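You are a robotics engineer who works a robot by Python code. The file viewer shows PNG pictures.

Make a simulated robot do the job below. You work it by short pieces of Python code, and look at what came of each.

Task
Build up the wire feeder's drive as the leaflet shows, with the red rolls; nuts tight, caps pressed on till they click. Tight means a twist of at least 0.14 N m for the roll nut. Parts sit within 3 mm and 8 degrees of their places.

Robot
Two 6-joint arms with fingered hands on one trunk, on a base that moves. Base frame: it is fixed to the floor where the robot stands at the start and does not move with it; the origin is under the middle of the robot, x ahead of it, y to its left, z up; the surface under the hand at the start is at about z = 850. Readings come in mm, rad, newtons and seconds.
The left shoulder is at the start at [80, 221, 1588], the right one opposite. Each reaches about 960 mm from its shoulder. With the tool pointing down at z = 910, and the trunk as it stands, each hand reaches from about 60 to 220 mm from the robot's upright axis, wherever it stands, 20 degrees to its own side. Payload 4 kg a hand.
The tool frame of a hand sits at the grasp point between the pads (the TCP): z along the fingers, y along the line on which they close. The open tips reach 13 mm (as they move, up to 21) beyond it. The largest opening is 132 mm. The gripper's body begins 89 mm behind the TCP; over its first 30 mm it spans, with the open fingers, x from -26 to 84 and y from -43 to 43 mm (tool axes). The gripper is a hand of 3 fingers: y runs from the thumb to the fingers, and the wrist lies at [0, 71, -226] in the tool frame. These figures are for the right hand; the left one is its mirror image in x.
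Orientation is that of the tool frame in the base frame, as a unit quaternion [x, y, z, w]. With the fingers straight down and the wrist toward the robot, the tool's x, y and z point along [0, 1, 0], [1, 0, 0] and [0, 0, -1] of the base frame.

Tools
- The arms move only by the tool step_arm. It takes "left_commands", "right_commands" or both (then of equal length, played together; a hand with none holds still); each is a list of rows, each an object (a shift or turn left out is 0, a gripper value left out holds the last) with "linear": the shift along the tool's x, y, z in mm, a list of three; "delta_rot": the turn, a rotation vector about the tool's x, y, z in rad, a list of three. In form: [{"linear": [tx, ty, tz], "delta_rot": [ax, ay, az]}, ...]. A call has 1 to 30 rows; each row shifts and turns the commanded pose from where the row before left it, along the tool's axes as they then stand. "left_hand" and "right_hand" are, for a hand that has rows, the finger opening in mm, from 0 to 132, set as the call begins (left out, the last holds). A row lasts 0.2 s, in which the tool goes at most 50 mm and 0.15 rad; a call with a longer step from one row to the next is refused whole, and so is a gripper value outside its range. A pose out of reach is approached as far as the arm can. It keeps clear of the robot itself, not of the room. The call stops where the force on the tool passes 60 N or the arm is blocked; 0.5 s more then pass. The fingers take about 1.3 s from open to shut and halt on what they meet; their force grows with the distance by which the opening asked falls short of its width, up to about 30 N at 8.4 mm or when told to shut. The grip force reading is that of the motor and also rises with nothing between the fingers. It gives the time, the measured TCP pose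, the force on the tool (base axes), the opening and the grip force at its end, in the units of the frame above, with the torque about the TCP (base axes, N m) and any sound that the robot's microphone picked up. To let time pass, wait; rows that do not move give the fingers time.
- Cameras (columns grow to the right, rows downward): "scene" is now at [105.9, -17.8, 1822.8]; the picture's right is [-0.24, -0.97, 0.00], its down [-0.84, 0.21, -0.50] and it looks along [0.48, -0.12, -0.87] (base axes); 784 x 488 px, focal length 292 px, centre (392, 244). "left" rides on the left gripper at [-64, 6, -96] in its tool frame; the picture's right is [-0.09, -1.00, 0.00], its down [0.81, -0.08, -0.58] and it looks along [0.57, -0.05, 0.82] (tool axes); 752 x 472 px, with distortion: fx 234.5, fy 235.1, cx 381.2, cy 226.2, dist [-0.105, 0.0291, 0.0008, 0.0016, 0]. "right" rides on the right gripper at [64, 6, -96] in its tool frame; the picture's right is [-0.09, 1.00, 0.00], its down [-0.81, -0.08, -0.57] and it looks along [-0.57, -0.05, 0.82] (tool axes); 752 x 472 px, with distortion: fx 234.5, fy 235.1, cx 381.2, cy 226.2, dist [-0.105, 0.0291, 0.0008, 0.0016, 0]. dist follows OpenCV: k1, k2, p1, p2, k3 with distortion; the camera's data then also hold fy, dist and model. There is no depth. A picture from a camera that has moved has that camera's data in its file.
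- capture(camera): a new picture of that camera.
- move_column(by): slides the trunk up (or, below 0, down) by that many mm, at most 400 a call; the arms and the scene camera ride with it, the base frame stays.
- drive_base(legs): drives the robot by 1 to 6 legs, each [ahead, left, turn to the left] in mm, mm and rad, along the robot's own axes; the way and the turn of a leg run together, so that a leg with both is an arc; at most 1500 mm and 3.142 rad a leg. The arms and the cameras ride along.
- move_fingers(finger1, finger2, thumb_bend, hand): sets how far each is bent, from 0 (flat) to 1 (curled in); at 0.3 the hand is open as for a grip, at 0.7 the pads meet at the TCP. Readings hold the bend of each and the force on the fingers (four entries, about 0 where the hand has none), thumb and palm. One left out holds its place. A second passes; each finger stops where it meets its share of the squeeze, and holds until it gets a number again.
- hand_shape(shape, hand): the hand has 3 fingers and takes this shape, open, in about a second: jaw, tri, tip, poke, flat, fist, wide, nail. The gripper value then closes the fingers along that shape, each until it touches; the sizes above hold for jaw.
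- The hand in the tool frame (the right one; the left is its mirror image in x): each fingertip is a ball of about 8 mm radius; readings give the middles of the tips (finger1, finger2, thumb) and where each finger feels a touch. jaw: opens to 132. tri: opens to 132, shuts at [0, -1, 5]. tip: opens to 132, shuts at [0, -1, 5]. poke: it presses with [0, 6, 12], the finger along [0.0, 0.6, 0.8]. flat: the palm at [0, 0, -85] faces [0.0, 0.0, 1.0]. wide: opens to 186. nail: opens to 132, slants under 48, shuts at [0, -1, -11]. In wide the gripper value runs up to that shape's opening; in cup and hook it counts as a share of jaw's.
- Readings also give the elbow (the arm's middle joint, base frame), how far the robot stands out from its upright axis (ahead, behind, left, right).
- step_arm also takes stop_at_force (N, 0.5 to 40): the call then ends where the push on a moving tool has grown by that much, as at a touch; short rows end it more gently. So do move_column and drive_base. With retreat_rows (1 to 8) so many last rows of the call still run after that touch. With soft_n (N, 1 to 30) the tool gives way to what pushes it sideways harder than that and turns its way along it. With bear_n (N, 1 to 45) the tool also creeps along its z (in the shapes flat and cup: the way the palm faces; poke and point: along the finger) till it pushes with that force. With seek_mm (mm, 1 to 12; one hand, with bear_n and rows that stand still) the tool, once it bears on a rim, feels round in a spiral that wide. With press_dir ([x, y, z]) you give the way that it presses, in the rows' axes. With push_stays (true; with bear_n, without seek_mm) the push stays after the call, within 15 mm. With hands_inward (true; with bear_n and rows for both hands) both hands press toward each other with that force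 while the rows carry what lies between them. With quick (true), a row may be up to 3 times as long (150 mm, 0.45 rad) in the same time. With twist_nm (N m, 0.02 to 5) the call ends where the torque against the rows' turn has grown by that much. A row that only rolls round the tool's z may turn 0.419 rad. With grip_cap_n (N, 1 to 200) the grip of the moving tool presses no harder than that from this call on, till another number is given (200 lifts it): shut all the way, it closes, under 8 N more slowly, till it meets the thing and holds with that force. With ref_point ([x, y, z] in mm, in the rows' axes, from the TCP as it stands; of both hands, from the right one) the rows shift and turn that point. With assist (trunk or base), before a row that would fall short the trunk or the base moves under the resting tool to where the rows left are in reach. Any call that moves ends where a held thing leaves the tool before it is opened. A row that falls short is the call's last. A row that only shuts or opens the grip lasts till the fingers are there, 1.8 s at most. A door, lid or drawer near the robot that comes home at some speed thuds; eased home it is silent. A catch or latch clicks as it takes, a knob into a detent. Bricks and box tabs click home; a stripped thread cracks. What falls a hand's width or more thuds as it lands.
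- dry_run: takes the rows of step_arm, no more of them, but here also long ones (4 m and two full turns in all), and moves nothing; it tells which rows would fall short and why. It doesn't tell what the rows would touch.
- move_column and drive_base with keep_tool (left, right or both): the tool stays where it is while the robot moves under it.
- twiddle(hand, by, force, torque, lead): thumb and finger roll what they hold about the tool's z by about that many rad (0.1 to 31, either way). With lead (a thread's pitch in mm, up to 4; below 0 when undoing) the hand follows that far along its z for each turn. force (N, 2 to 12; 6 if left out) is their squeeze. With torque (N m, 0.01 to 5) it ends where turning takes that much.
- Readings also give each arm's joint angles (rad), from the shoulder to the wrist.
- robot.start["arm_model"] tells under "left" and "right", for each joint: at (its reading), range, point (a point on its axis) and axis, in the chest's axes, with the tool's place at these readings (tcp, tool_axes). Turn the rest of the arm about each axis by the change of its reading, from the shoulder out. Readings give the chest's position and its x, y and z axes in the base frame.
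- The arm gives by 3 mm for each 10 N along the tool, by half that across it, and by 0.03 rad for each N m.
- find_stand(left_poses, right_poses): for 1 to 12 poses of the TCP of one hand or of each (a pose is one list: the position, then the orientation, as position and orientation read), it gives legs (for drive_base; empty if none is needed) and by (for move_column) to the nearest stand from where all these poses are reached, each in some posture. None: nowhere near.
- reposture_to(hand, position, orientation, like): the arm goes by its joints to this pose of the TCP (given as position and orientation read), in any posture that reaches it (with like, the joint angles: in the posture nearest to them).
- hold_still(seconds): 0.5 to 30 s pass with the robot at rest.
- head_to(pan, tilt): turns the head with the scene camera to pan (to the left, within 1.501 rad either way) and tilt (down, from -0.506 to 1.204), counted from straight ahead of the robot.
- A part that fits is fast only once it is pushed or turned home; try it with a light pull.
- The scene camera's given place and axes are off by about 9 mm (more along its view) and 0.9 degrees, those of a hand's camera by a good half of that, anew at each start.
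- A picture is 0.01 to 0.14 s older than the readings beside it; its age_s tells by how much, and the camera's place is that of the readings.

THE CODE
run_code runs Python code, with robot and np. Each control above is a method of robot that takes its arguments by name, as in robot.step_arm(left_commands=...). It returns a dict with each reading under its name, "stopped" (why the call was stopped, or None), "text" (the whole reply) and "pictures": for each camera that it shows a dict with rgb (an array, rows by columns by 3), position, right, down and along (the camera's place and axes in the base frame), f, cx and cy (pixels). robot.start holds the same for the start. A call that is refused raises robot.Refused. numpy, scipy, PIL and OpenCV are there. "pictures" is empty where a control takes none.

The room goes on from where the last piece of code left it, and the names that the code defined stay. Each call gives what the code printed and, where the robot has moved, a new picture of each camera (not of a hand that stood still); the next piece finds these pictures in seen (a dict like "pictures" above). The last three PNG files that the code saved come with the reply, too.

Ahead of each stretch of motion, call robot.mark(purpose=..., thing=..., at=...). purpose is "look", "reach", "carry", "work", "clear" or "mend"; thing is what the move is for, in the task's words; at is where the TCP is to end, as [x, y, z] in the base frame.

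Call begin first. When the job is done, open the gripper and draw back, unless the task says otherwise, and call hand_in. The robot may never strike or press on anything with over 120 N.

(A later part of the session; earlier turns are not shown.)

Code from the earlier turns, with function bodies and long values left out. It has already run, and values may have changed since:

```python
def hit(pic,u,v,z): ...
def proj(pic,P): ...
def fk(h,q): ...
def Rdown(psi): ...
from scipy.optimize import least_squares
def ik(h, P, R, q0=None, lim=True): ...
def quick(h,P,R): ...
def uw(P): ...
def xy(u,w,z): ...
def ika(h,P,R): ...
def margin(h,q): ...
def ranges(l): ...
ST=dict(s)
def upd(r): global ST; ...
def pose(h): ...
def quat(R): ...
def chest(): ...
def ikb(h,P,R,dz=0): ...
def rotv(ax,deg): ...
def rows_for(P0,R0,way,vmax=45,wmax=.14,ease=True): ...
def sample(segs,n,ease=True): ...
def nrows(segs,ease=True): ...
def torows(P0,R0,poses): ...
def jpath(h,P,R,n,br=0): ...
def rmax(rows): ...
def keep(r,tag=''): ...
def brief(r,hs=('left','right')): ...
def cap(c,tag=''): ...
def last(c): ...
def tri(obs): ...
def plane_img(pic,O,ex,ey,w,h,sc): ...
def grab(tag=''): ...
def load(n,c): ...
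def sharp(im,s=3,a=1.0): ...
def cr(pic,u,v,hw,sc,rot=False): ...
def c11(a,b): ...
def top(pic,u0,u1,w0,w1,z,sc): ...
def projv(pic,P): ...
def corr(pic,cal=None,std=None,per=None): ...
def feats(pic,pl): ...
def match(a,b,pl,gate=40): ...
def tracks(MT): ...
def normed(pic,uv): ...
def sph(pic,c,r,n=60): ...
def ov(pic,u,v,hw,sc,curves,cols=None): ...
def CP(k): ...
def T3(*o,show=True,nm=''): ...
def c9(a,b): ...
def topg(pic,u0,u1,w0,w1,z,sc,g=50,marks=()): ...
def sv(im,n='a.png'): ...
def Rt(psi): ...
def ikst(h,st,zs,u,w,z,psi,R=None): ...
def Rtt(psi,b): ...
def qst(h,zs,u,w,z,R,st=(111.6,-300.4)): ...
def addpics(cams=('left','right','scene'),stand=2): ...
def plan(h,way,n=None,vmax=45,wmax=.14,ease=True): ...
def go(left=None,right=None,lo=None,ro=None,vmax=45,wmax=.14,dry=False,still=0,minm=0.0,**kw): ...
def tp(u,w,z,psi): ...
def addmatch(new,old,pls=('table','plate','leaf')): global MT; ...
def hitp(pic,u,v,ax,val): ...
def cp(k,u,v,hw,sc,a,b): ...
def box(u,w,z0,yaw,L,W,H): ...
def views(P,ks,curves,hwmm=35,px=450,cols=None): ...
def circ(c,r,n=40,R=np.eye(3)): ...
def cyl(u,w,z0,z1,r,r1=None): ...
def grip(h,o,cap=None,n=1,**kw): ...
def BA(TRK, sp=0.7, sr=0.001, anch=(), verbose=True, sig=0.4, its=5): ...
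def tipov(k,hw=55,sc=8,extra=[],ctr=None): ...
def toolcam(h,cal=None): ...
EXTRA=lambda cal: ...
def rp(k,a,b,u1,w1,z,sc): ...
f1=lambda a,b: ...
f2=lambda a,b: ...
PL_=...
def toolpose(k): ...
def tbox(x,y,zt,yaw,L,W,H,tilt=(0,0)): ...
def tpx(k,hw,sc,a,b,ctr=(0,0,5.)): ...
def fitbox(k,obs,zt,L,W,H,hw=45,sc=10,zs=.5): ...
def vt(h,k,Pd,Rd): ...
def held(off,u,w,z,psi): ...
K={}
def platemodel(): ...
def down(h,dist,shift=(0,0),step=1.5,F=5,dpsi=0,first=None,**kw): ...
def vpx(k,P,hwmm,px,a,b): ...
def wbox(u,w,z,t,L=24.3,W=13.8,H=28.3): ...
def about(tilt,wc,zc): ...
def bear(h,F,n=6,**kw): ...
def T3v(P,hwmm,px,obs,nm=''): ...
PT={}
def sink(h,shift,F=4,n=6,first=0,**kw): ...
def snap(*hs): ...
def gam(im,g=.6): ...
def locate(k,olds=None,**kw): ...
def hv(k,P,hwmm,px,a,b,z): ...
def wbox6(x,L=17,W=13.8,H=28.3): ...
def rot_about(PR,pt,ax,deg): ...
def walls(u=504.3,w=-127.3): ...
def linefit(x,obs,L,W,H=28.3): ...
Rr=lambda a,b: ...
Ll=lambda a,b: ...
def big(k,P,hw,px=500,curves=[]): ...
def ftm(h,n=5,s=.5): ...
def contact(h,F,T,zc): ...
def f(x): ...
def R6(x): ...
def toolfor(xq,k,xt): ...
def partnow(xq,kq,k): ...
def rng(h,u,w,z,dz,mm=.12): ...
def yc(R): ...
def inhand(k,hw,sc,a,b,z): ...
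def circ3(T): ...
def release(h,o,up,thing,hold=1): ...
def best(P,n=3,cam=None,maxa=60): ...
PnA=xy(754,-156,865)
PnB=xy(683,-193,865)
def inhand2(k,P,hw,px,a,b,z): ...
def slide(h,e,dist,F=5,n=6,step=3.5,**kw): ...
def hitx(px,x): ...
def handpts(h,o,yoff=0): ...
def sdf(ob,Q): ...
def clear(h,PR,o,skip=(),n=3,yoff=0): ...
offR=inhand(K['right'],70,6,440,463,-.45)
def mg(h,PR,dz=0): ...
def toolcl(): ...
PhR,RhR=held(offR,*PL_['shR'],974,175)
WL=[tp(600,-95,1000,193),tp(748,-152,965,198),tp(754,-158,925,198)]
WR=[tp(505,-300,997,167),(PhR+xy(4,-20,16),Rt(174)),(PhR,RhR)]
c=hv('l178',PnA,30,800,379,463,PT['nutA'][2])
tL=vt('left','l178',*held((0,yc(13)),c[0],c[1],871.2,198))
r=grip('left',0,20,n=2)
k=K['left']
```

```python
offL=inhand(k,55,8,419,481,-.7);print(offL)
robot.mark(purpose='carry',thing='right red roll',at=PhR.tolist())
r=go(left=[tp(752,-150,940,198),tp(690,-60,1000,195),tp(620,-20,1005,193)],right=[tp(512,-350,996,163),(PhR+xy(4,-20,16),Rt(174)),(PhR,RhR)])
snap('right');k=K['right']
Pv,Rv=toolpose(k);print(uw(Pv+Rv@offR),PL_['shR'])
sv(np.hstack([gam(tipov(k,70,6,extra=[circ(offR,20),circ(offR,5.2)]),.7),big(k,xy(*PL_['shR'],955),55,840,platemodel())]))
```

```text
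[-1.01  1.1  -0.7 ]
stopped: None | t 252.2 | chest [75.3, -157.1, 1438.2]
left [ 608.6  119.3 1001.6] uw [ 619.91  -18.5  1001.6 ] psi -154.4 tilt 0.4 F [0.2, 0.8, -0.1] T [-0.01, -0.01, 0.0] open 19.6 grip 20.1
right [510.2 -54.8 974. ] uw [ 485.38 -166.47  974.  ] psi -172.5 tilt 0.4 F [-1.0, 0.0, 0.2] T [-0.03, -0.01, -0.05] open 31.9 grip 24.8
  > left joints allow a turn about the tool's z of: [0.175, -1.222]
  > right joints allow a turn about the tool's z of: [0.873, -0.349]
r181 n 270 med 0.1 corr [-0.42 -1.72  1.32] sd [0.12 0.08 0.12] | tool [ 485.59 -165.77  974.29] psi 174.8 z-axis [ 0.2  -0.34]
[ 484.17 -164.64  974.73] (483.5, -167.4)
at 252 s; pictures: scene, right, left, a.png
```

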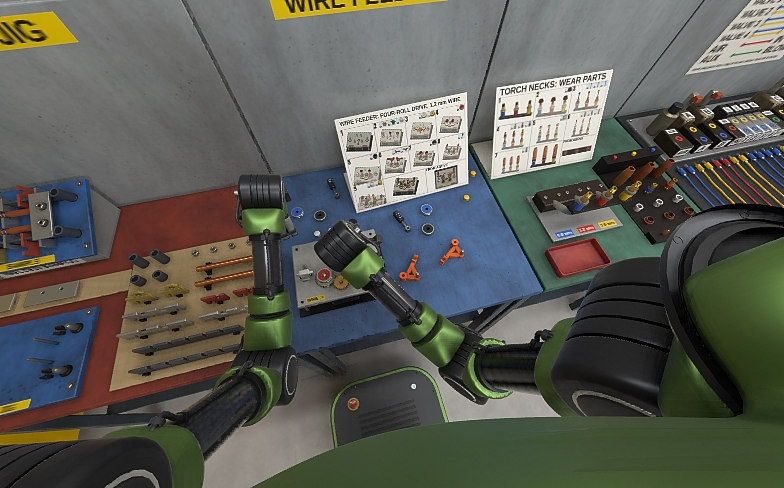

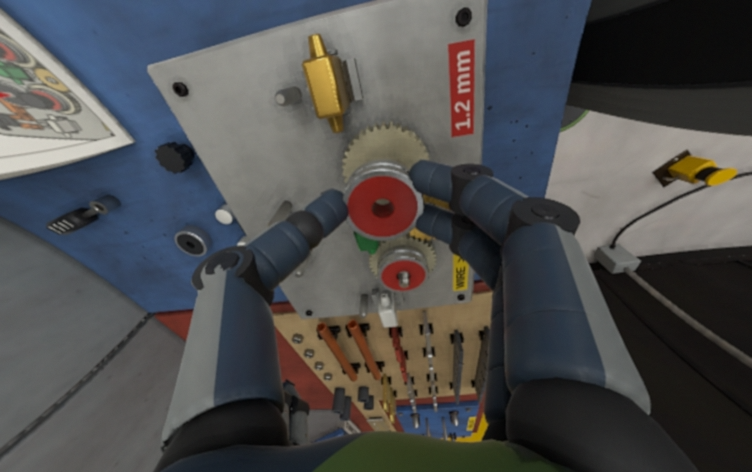

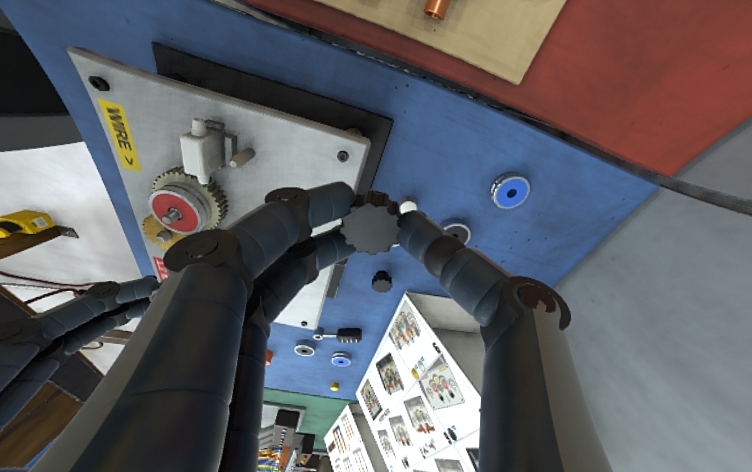

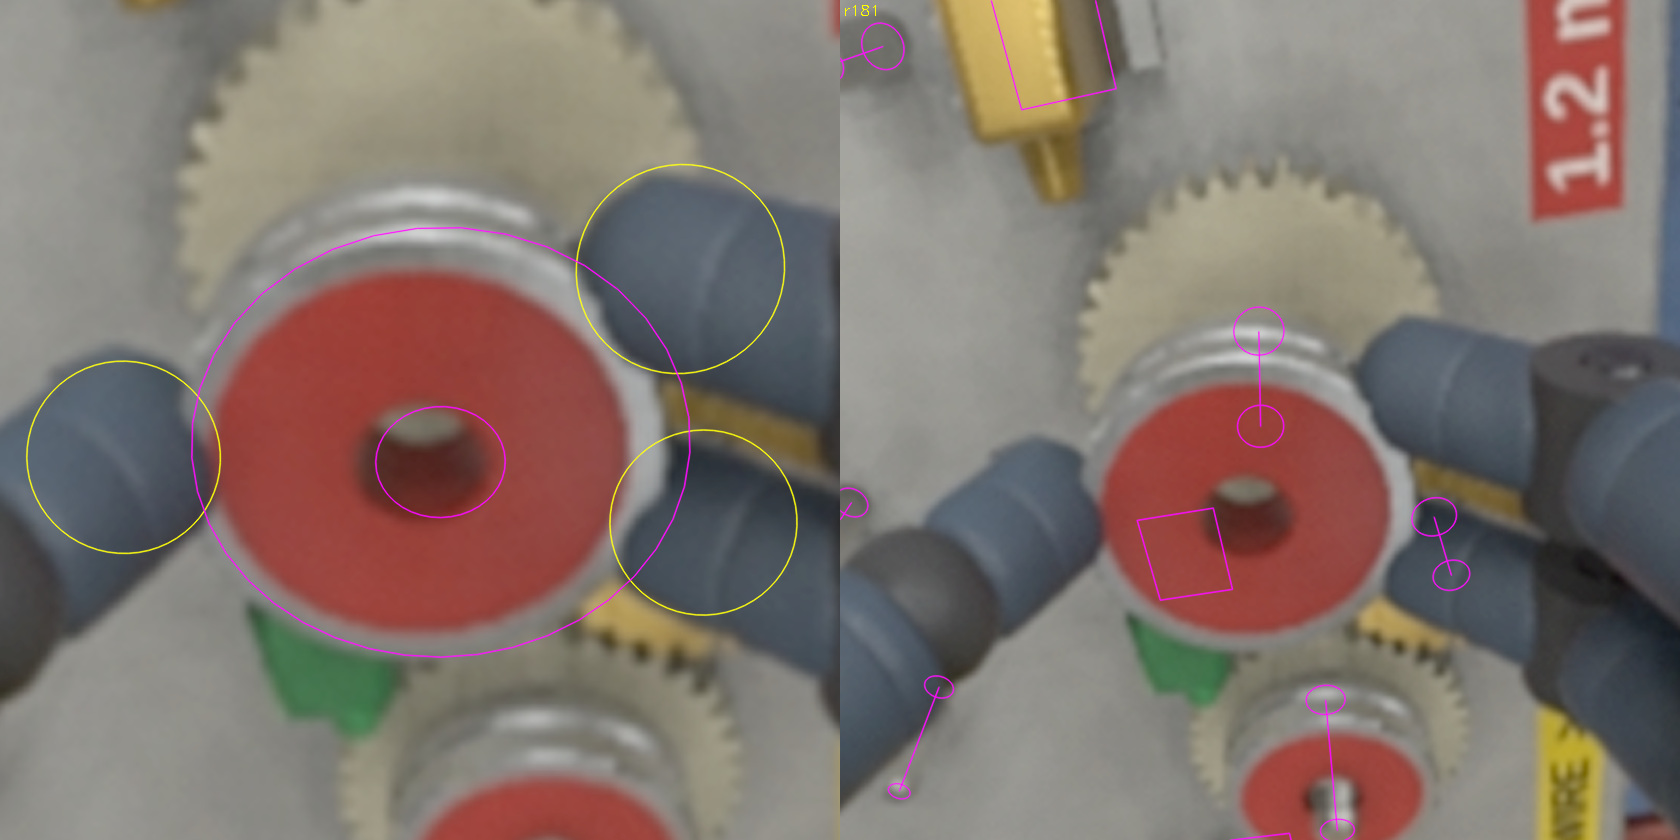

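```python
offR=inhand(k,70,6,420,464,-.45);c=uw(Pv+Rv@offR);e=np.array(PL_['shR'])-c[:2];print(offR,c,e)
robot.mark(purpose='carry',thing='right red roll',at=(PhR-[0,0,27]).tolist())
r=slide('right',e+[0.3,-0.4],10,F=5,n=4,step=1.5)
snap('right');k=K['right']
Pv,Rv=toolpose(k);print(uw(Pv+Rv@offR),PL_['shR'])
sv(big(k,xy(*PL_['shR'],950),55,840,platemodel()))
```

```text
[-0.94 -0.09 -0.45] [ 485.76 -164.84  974.73] [-2.26 -2.56]
stopped: None | t 254.9 | chest [73.2, -157.6, 1438.2]
right [509.4 -58.6 945.9] uw [ 483.76 -170.    945.9 ] psi -172.5 tilt 0.3 F [-0.1, -1.4, 5.0] T [-0.02, 0.1, -0.02] open 32.6 grip 24.7
  > right joints allow a turn about the tool's z of: [0.873, -0.524]
  sank 28.100000000000023 ff [14.8, 12.9, 0.0, 0.1, 24.9, 0.0]
r182 n 225 med 0.12 corr [ 0.77  0.53 -0.36] sd [0.11 0.07 0.13] | tool [ 484.02 -168.69  947.62] psi 174.8 z-axis [ 0.09 -0.22]
[ 484.2  -167.77  948.06] (483.5, -167.4)
at 255 s; pictures: scene, right, a.png
```

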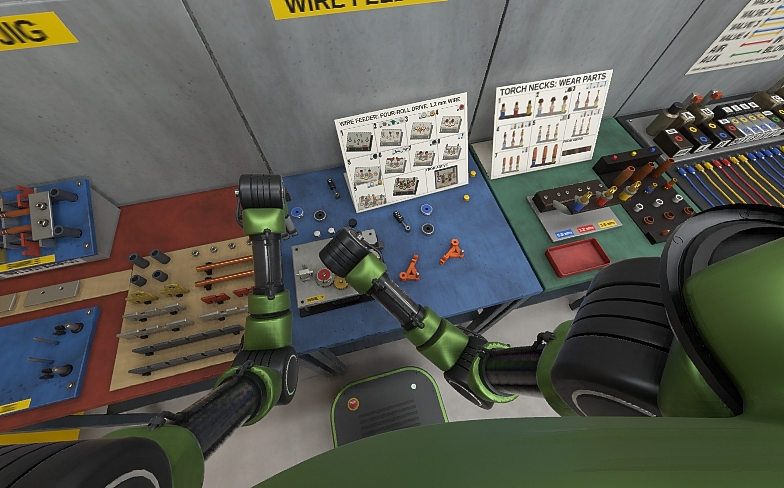

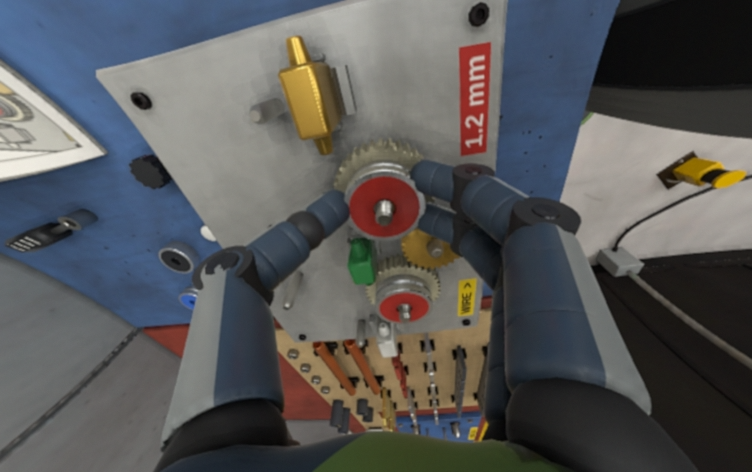

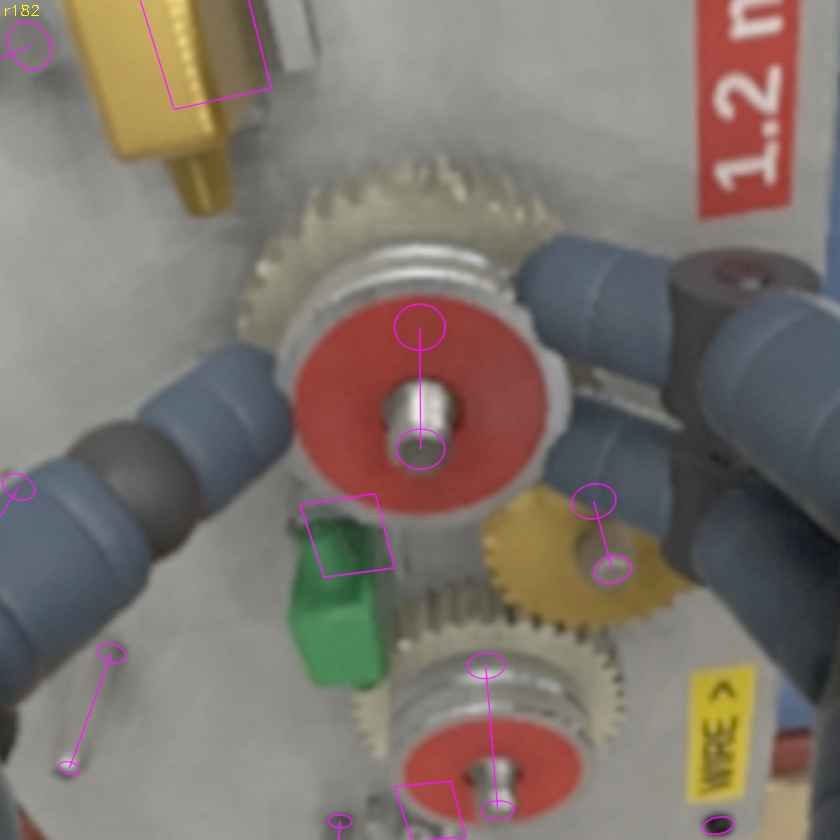

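```python
r=release('right',42,38,'right red roll')
PhL,RhL=held(offL,*PL_['shL'],980.5,195)
WR=[tp(600,-200,1000,160),tp(680,-196,975,146),tp(682.6,-194.5,945,143)];WL=[tp(560,-30,1005,194),(PhL+xy(6,10,14),Rt(195)),(PhL,RhL)]
go(left=WL,right=WR,dry=True)
```

```text
stopped: None | t 256.9 | chest [75.6, -156.5, 1438.1]
right [509.  -59.4 981.5] uw [ 483.19 -170.69  981.5 ] psi -172.5 tilt 0.3 F [1.1, -0.2, -0.5] T [-0.03, -0.02, 0.01] open 42.8 grip 0.1
  > right joints allow a turn about the tool's z of: [0.873, -0.349]
left n 7 margins [0.23 0.25 0.29 0.34 0.4  0.42 0.43] q7 -2.52
right n 7 margins [0.45 0.45 0.45 0.47 0.5  0.54 0.57] q7 -2.09
every row is in reach
left fingertips at the last pose, as now bent (base frame): [[474.0, 24.0, 975.0], [486.0, 3.0, 975.0], [509.0, 29.0, 978.0]]
right fingertips at the last pose, as now bent (base frame): [[678.0, -36.0, 941.0], [688.0, -15.0, 941.0], [735.0, -49.0, 943.0]]
at 257 s; pictures: scene, right
```

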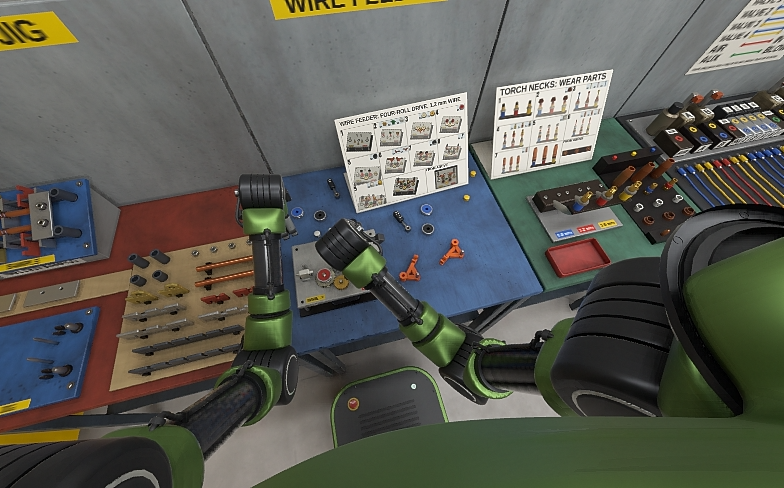

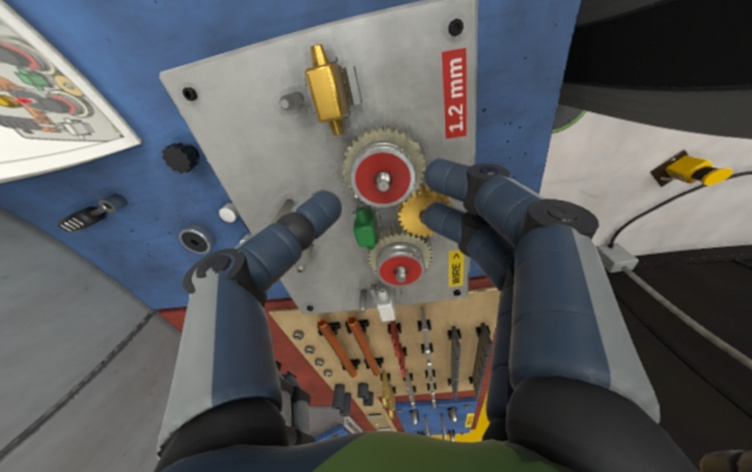

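```python
PhL,RhL=held(offL,*PL_['shL'],980.5,218)
WL=[tp(560,-30,1005,203),(PhL+xy(6,10,14),Rt(216)),(PhL,RhL)]
robot.mark(purpose='carry',thing='roll nut',at=PhL.tolist())
r=go(left=WL,right=WR,vmax=35)
snap('left','right');k=K['left']
Pv,Rv=toolpose(k);print(uw(Pv+Rv@offL),PL_['shL'])
sv(np.hstack([gam(tipov(k,55,7,extra=[circ(offL,13.7)]),.6),big(k,xy(*PL_['shL'],960),45,770,platemodel()+cyl(*PL_['shL'],934,947.3,20))]))
sv(big(K['right'],PnB,30,800,cyl(*PT['nutB'][:2],851.5,872.7,13.7)),'b.png')
```

```text
stopped: None | t 259.3 | chest [75.8, -156.5, 1438.1]
left [491.1  22.  979.5] uw [483.77 -87.35 979.5 ] psi -129.2 tilt 0.2 F [0.1, 0.5, -0.4] T [-0.01, 0.01, 0.0] open 19.9 grip 20.2
right [709.1 -37.  947.9] uw [ 683.28 -193.18  947.9 ] psi 156.1 tilt 0.3 F [0.8, -0.3, -0.2] T [-0.02, 0.02, 0.05] open 42.8 grip 0.1
  > left joints allow a turn about the tool's z of: [0.873, -0.349]
  > right joints allow a turn about the tool's z of: [1.222, -0.873]
l183 n 349 med 0.11 corr [ 0.29 -0.99 -0.86] sd [0.11 0.09 0.2 ] | tool [484.7  -88.85 980.  ] psi 218.1 z-axis [ 0.2  -0.01]
r183 n 243 med 0.07 corr [-0.    0.88 -0.72] sd [0.21 0.19 0.18] | tool [ 682.5  -192.45  947.88] psi 143.3 z-axis [-0.18  0.15]
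[483.21 -88.74 980.69] (483.7, -88)
at 259 s; pictures: scene, right, left, a.png, b.png
```

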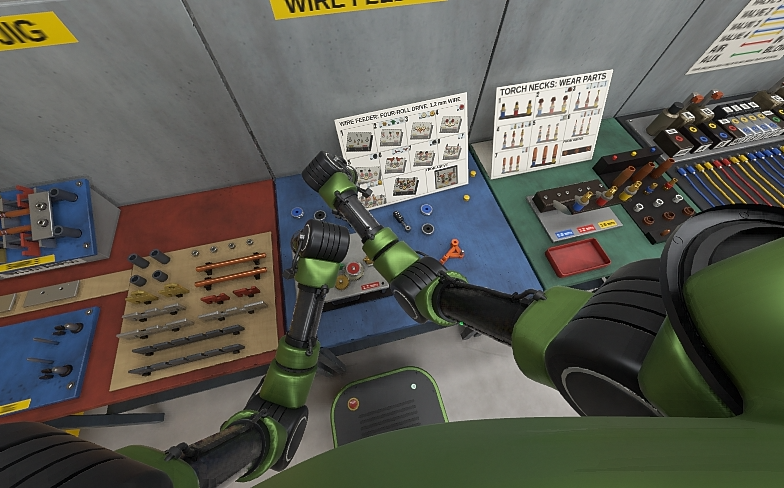

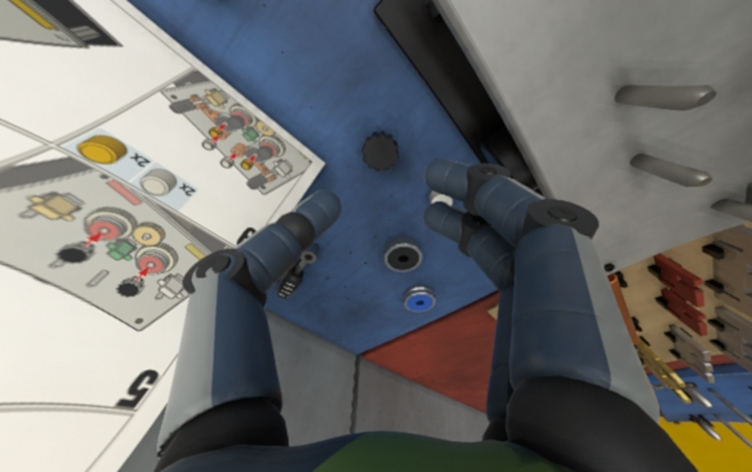

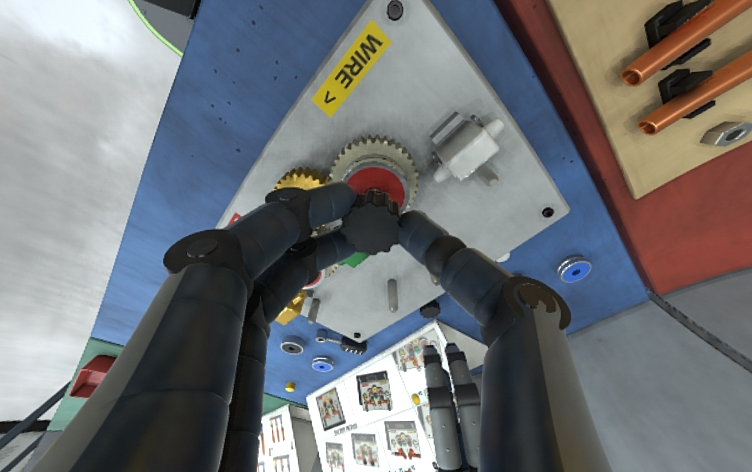

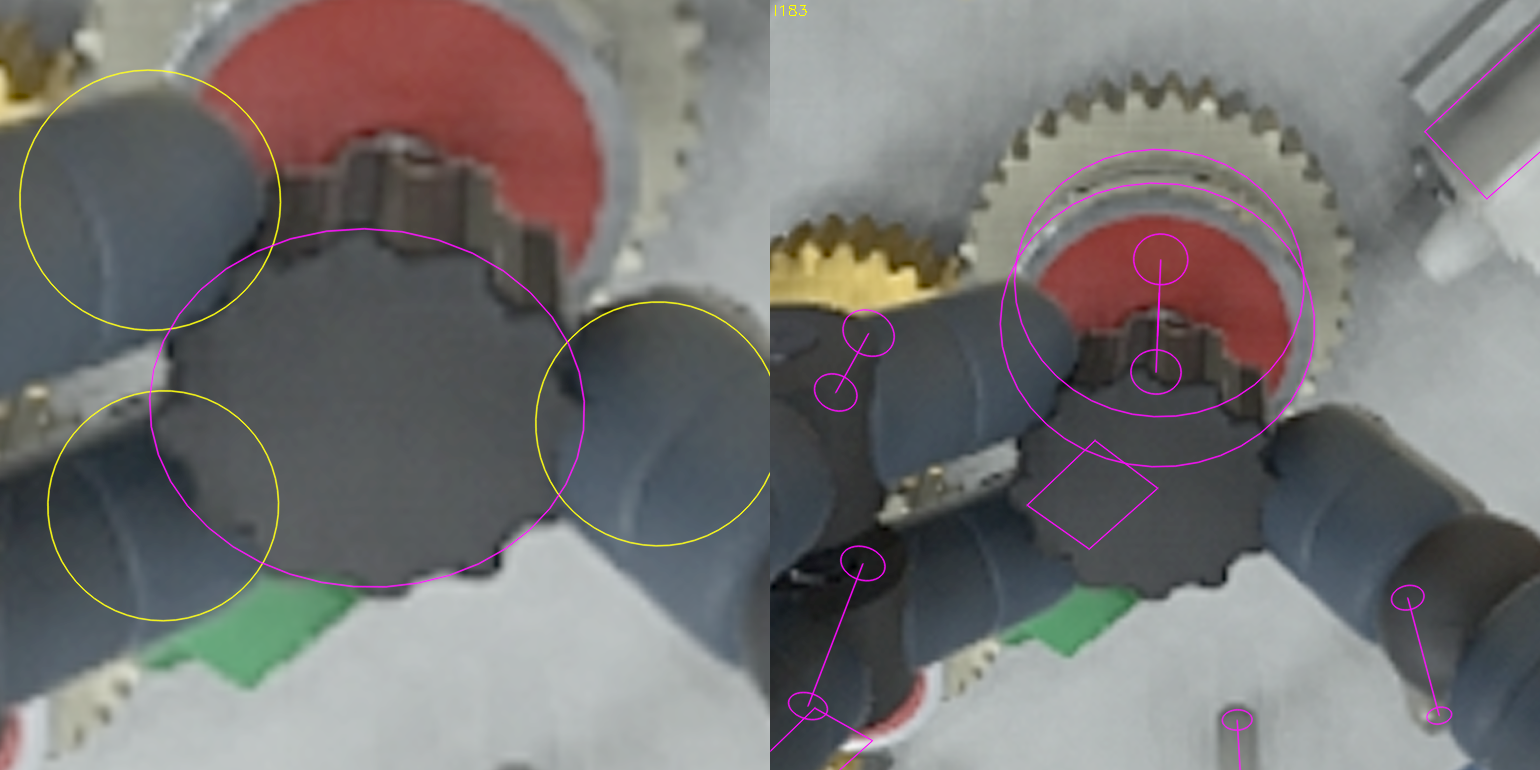

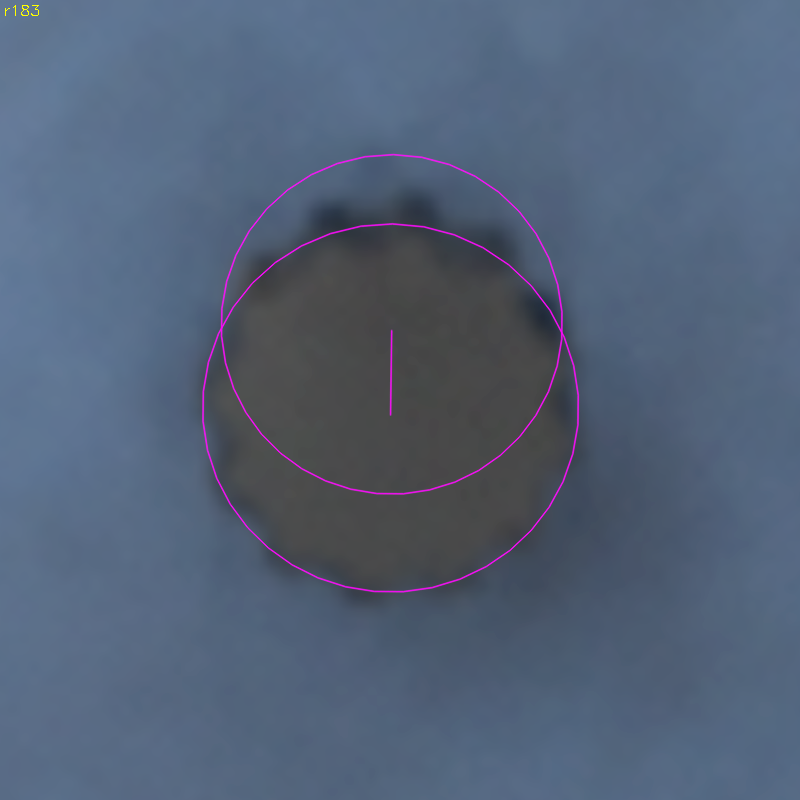

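```python
robot.mark(purpose='carry',thing='roll nut',at=(PhL-[0,0,8]).tolist())
r=sink('left',(0.5,0.9),F=4,n=7,first=1,soft_n=1)
snap('left');k=K['left']
Pv,Rv=toolpose(k);print(uw(Pv+Rv@offL),PL_['shL'])
pc=robot.capture(camera='right')['pictures']['right']
sv(big(k,xy(*PL_['shL'],960),45,770,platemodel()+cyl(*PL_['shL'],934,947.3,20)))
```

```text
stopped: None | t 261.2 | chest [75.6, -157.0, 1438.2]
left [493.3  21.8 972.9] uw [485.87 -88.03 972.9 ] psi -129.2 tilt 0.3 F [0.2, -1.2, 5.7] T [-0.09, 0.13, 0.0] open 20.3 grip 20.4
  > left joints allow a turn about the tool's z of: [0.873, -0.349]
  sank 6.600000000000023 ff [12.6, 10.4, 0.1, 0.0, 20.4, 0.0]
l184 n 326 med 0.11 corr [ 0.12 -1.03 -1.24] sd [0.11 0.09 0.2 ] | tool [485.37 -88.95 973.05] psi 218.1 z-axis [ 0.08 -0.16]
[483.88 -88.84 973.74] (483.7, -88)
at 261 s; pictures: scene, left, a.png
```

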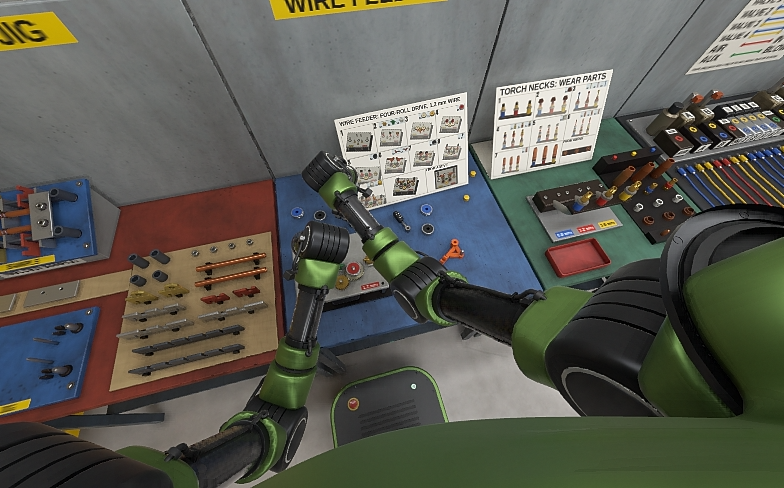

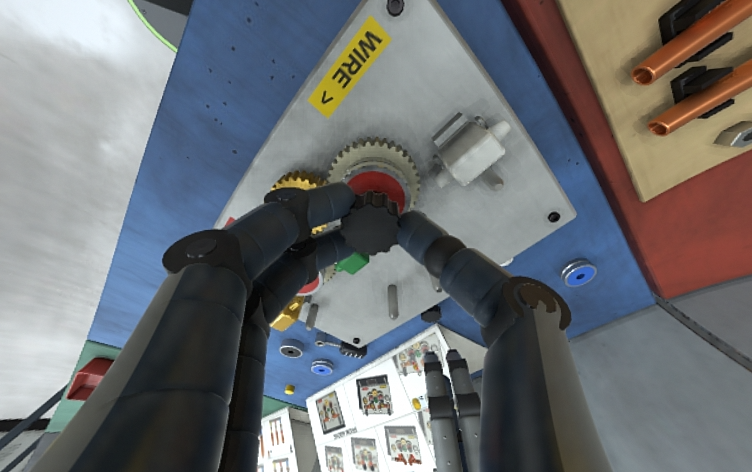

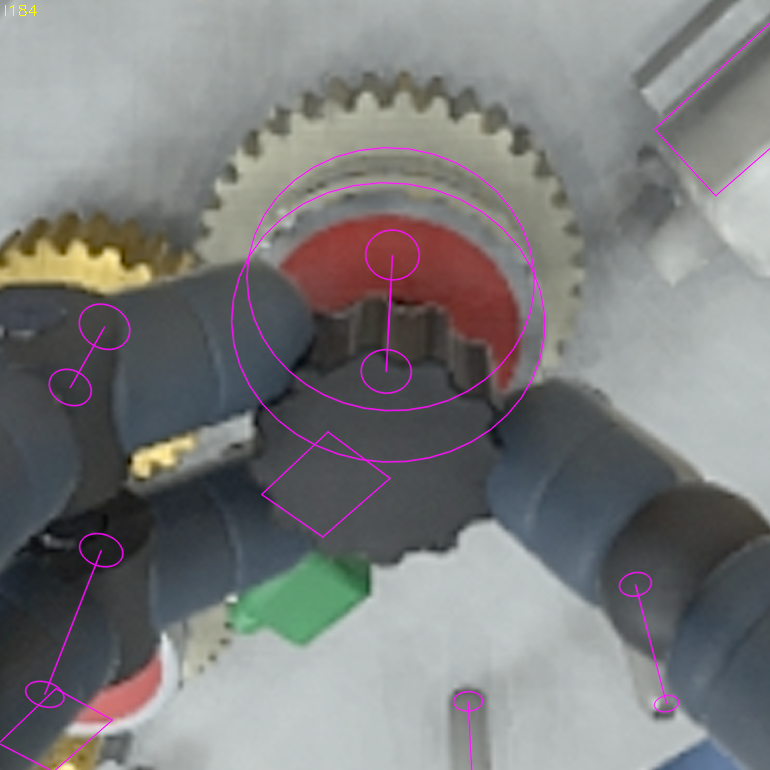

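```python
robot.mark(purpose='work',thing='roll nut',at=(PhL-[0,0,13]).tolist())
r=keep(robot.twiddle(hand='left',by=6.28,force=8,torque=0.2,lead=1.25));brief(r,('left',));print(r['left_fingertips'])
snap('left');k=K['left']
def nutc(n,z): return [circ(xy(*PL_[n],z),13.7),circ(xy(*PL_[n],z-12),13.7)]
sv(np.hstack([gam(views(xy(*PL_['shL'],965),[k_],nutc('shL',973.7),30,800),.6) for k_ in('l184',k)]))
```

```text
stopped: None | t 321.5 | chest [75.8, -156.4, 1438.1]
left [492.4  21.8 970.4] uw [484.99 -87.83 970.4 ] psi -158.7 tilt 0.3 F [-0.3, 0.6, 0.5] T [0.01, 0.04, -0.02] open 28.3 grip 0.1
  > fingers rolled: 4.712
  > strokes: 9
[[-12.5, 22.8, 6.2], [11.3, 23.5, 5.8], [-0.1, -23.9, 3.0]]
l185 n 377 med 0.12 corr [ 0.41  0.95 -1.04] sd [0.1  0.07 0.13] | tool [485.48 -88.82 970.57] psi 188.5 z-axis [ 0.16 -0.06]
at 322 s; pictures: scene, left, a.png
```

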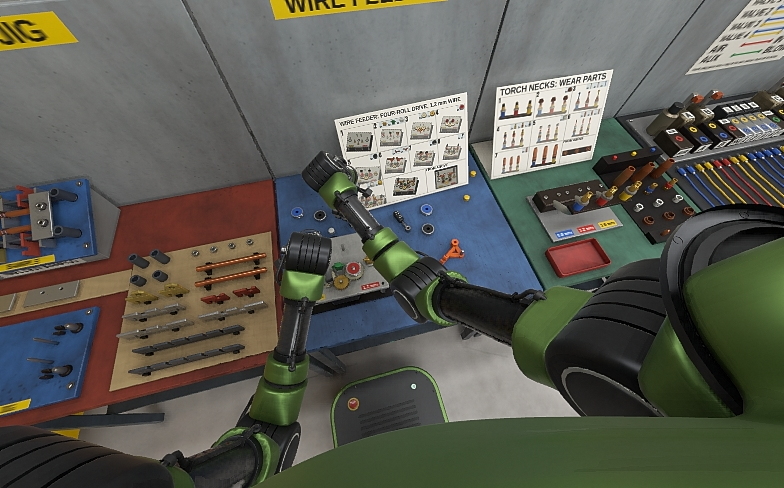

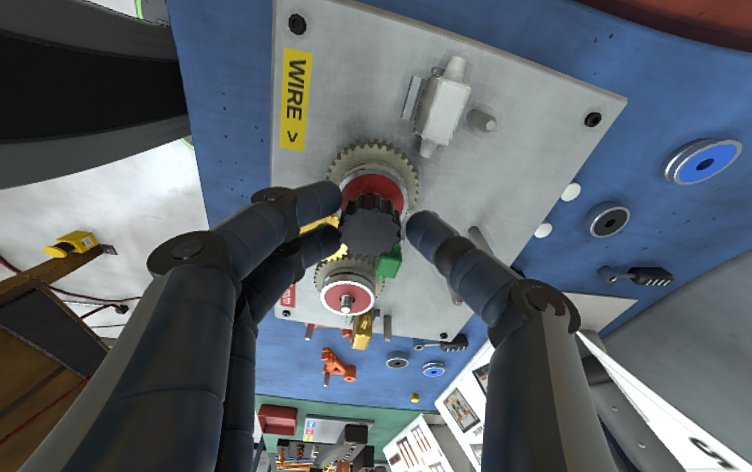

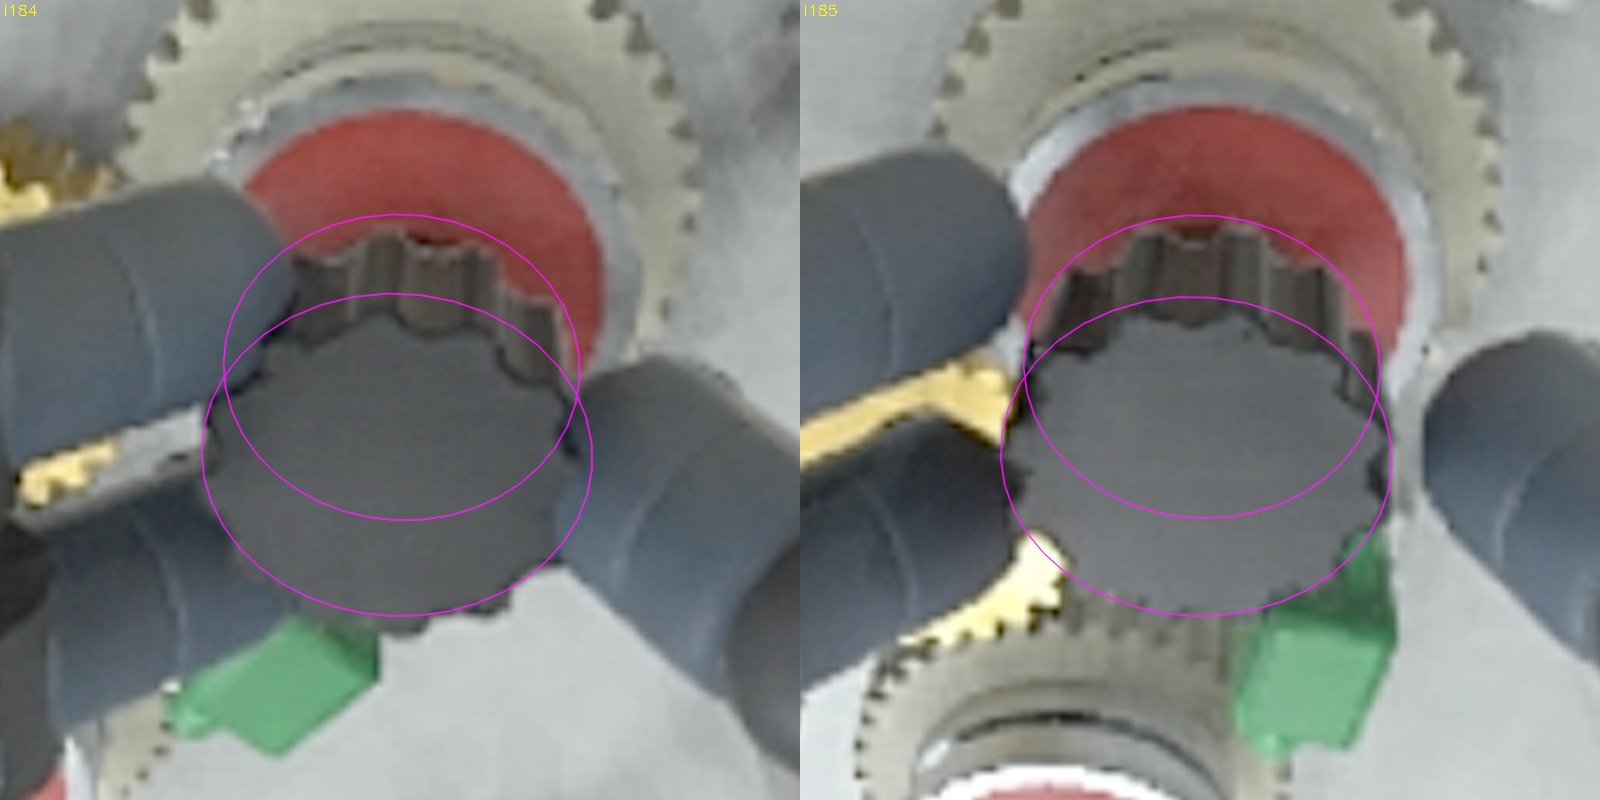

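```python
print(r['text'])
Pn=xy(*PL_['shL'],968)
a=gam(views(Pn,['l185'],[],22,1000),.5);b=gam(views(PnA,['l179'],[],22,1000),.5)
sv(np.hstack([a,b]))
pc=robot.capture(camera='scene')['pictures']['scene']
```

```text
clock: 321.5
left_position: [492.4, 21.8, 970.4]
left_orientation: [0.826, -0.564, 0.002, -0.001]
left_force: [-0.3, 0.6, 0.5]
left_mean force: [-0.02, -0.85, -0.37]
left_ft_torque: [0.01, 0.04, -0.02]
left_opening: 28.3
left_grip_force: 0.1
left_shape: tip
left_bend: [0.61, 0.61, 0.61]
left_finger forces: [0.0, 0.1, 0.0, 0.1, 0.0, 0.1]
left_fingertips: [[-12.5, 22.8, 6.2], [11.3, 23.5, 5.8], [-0.1, -23.9, 3.0]]
left_joint angles: [-0.469, -0.058, 0.0, 2.142, -0.384, -1.485, -2.613]
left_elbow: [116.3, 70.8, 1061.9]
right_position: [709.0, -36.9, 947.9]
right_orientation: [-0.546, 0.838, 0.001, -0.002]
right_force: [-0.4, 0.2, -0.6]
right_mean force: [-0.33, 0.11, 0.03]
right_ft_torque: [-0.01, -0.02, -0.04]
right_opening: 42.8
right_grip_force: 0.1
right_shape: jaw
right_bend: [0.58, 0.58, 0.57]
right_finger forces: [0.0, 0.1, 0.0, 0.1, 0.0, 0.0]
right_fingertips: [[12.2, 28.2, 5.3], [-12.4, 27.9, 4.8], [0.2, -29.2, 3.0]]
right_joint angles: [-0.436, 0.524, 0.0, 1.281, -0.606, -1.454, -2.1]
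right_elbow: [372.7, -220.1, 1131.2]
trunk travel left (down, up): [-691.0, 149.0]
robot x, y, heading: [72.2, -155.6, 0.231]
stands out: [710.0, 290.0, 318.0, 316.0]
chest position: [75.8, -156.4, 1438.1]
chest axes: [[0.9743, 0.2252, -0.0023], [-0.2252, 0.9743, -0.0003], [0.0022, 0.0009, 1.0]]
head pan, tilt: [-0.243, 1.047]
fingers rolled: 4.712
strokes: 9
at 322 s; pictures: a.png
```

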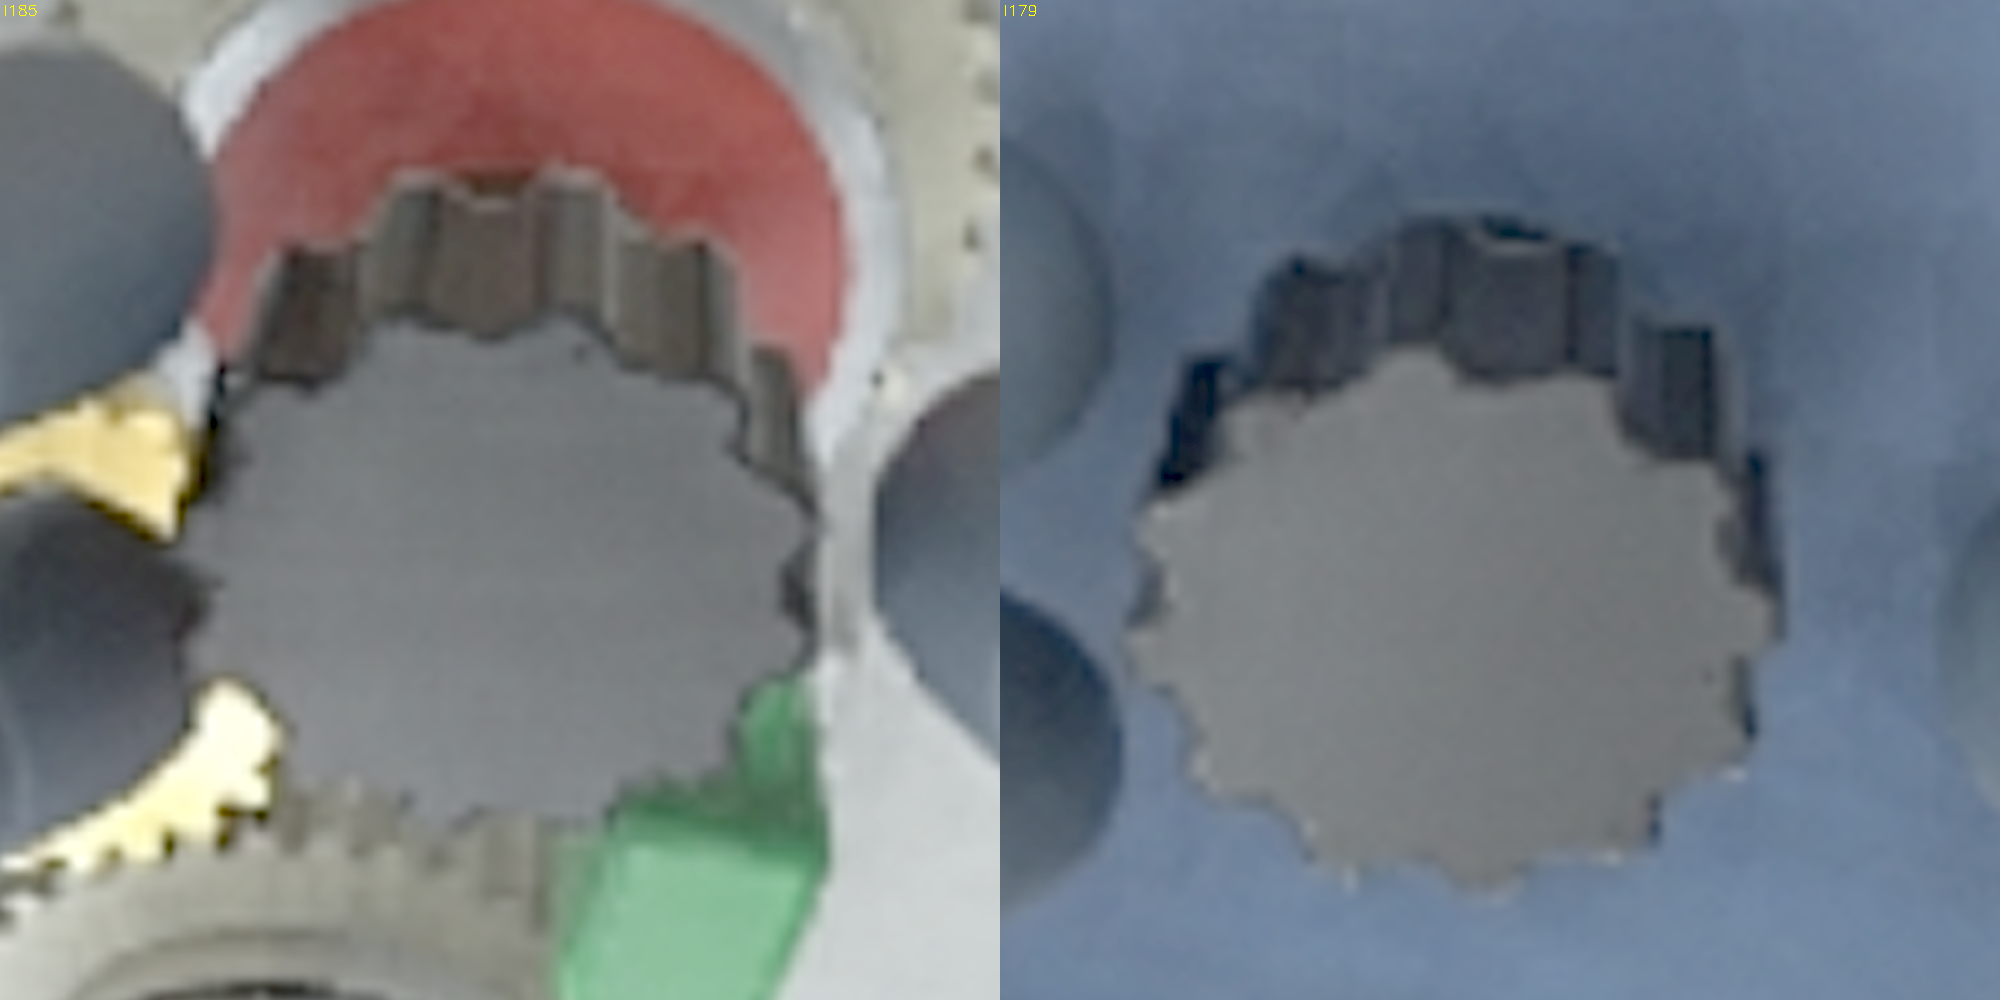

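```python
def fitnut(k,P,hw,px,pts,x0,fix={},idx=None):
    idx=idx or range(len(pts))
    def f(x):
        a=np.radians(x[4]+30*np.array(list(idx))*sg);Q=np.array([xy(x[0]+x[3]*np.cos(t),x[1]+x[3]*np.sin(t),x[2]) for t in a])
        return np.r_[(projv(CP(k),Q)-np.array([vpx(k,P,hw,px,q[0]%px,q[1]%px) for q in pts])).ravel(),[(x[i]-v)*20 for i,v in fix.items()]]
    bst=None
    for sg in(1,-1):
        for a0 in range(0,360,60):
            rs=least_squares(f,[*x0,13.6,a0])
            if rs.x[3]>0 and(bst is None or rs.cost<bst.cost):bst=rs
    print(k,bst.x,'rms',np.sqrt(2*bst.cost/len(pts)/2));return bst.x
pA=[(1418,348),(1590,378),(1722,475),(1772,625),(1742,765),(1632,848),(1485,888),(1335,872),(1205,785),(1128,650),(1142,520),(1245,400)]
x=fitnut('l179',PnA,22,1000,pA,[754,-158,872.5],{2:872.5});RN=x[3]
pB=[(405,322),(572,318),(728,397),(808,528),(808,657),(727,778),(590,825),(435,835),(290,778),(195,660),(183,545),(248,398)]
fitnut('l185',Pn,22,1000,pB,[484,-88,974],{3:RN});fitnut('l185',Pn,22,1000,pB,[484,-88,974],{0:483.7,1:-88})
```

```text
l179 [ 753.2  -158.77  872.5    13.75  117.66] rms 0.45474622159907996
l185 [484.11 -89.27 973.36  13.75 119.45] rms 0.509296685801713
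l185 [483.73 -88.   975.14  13.45 119.42] rms 0.5926467672290371
at 322 s; pictures: none, as the robot has not moved
```

```python
for dz in(0,60,100,145):print(dz,rng('left',483.7,-88,971,dz,.04),rng('right',483.5,-167.4,971,dz,.04))
tR=vt('right','r183',*held((0,yc(13)),682.6,-194.4,871.2,143))
robot.mark(purpose='reach',thing='roll nut',at=tR[0].tolist())
print(robot.dry_run(right_commands=plan('right',[tR],None,18)[1])['text'])
r=go(right=[tR],vmax=18)
r=grip('right',0,20,n=2)
snap('right');k=K['right'];print(circ3(ST['right_touch']))
sv(gam(tipov(k,55,8,extra=[circ([0,yc(13),-1.],13.7)]),.6))
```

```text
0 80-150,170-240 130-200,225-295
60 65-150,170-250 115-200,220-305
100 60-150,170-260 105-200,220-305
145 60-150,170-270 95-200,220-305
every row is in reach
right fingertips at the last pose, as now bent (base frame): [[680.0, -39.0, 865.0], [691.0, -18.0, 865.0], [738.0, -52.0, 867.0]]
stopped: None | t 323.2 | chest [75.8, -156.4, 1438.1]
right [710.7 -38.4 870.9] uw [ 684.53 -194.9   870.9 ] psi 155.7 tilt 0.2 F [0.4, -0.2, -0.5] T [0.0, -0.01, -0.01] open 42.8 grip 0.0
  > right joints allow a turn about the tool's z of: [1.047, -0.873]
stopped: None | t 325.1 | chest [75.8, -156.4, 1438.1]
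right [710.7 -38.5 870.8] uw [ 684.51 -195.    870.8 ] psi 155.7 tilt 0.2 F [0.9, 0.1, -0.2] T [0.02, 0.02, -0.03] open 22.0 grip 19.8
  > right joints allow a turn about the tool's z of: [1.047, -0.873]
  tips [[12.7, 15.7, 4.5], [-11.8, 15.9, 5.3], [0.1, -18.3, 3.0]] ff [9.4, 8.5, 0.0, 0.0, 17.3, 0.1] [('right_touch', [[7.7, 12.6, 5.2], [-8.0, 11.4, 4.0], [-0.5, -11.3, 3.2]])]
r186 n 156 med 0.08 corr [-0.12 -1.23 -1.  ] sd [0.15 0.15 0.15] | tool [ 684.29 -194.96  870.7 ] psi 143.0 z-axis [ 0.09 -0.07]
(array([0.64, 1.67]), np.float64(13.01561362974998))
at 325 s; pictures: scene, right, a.png
```

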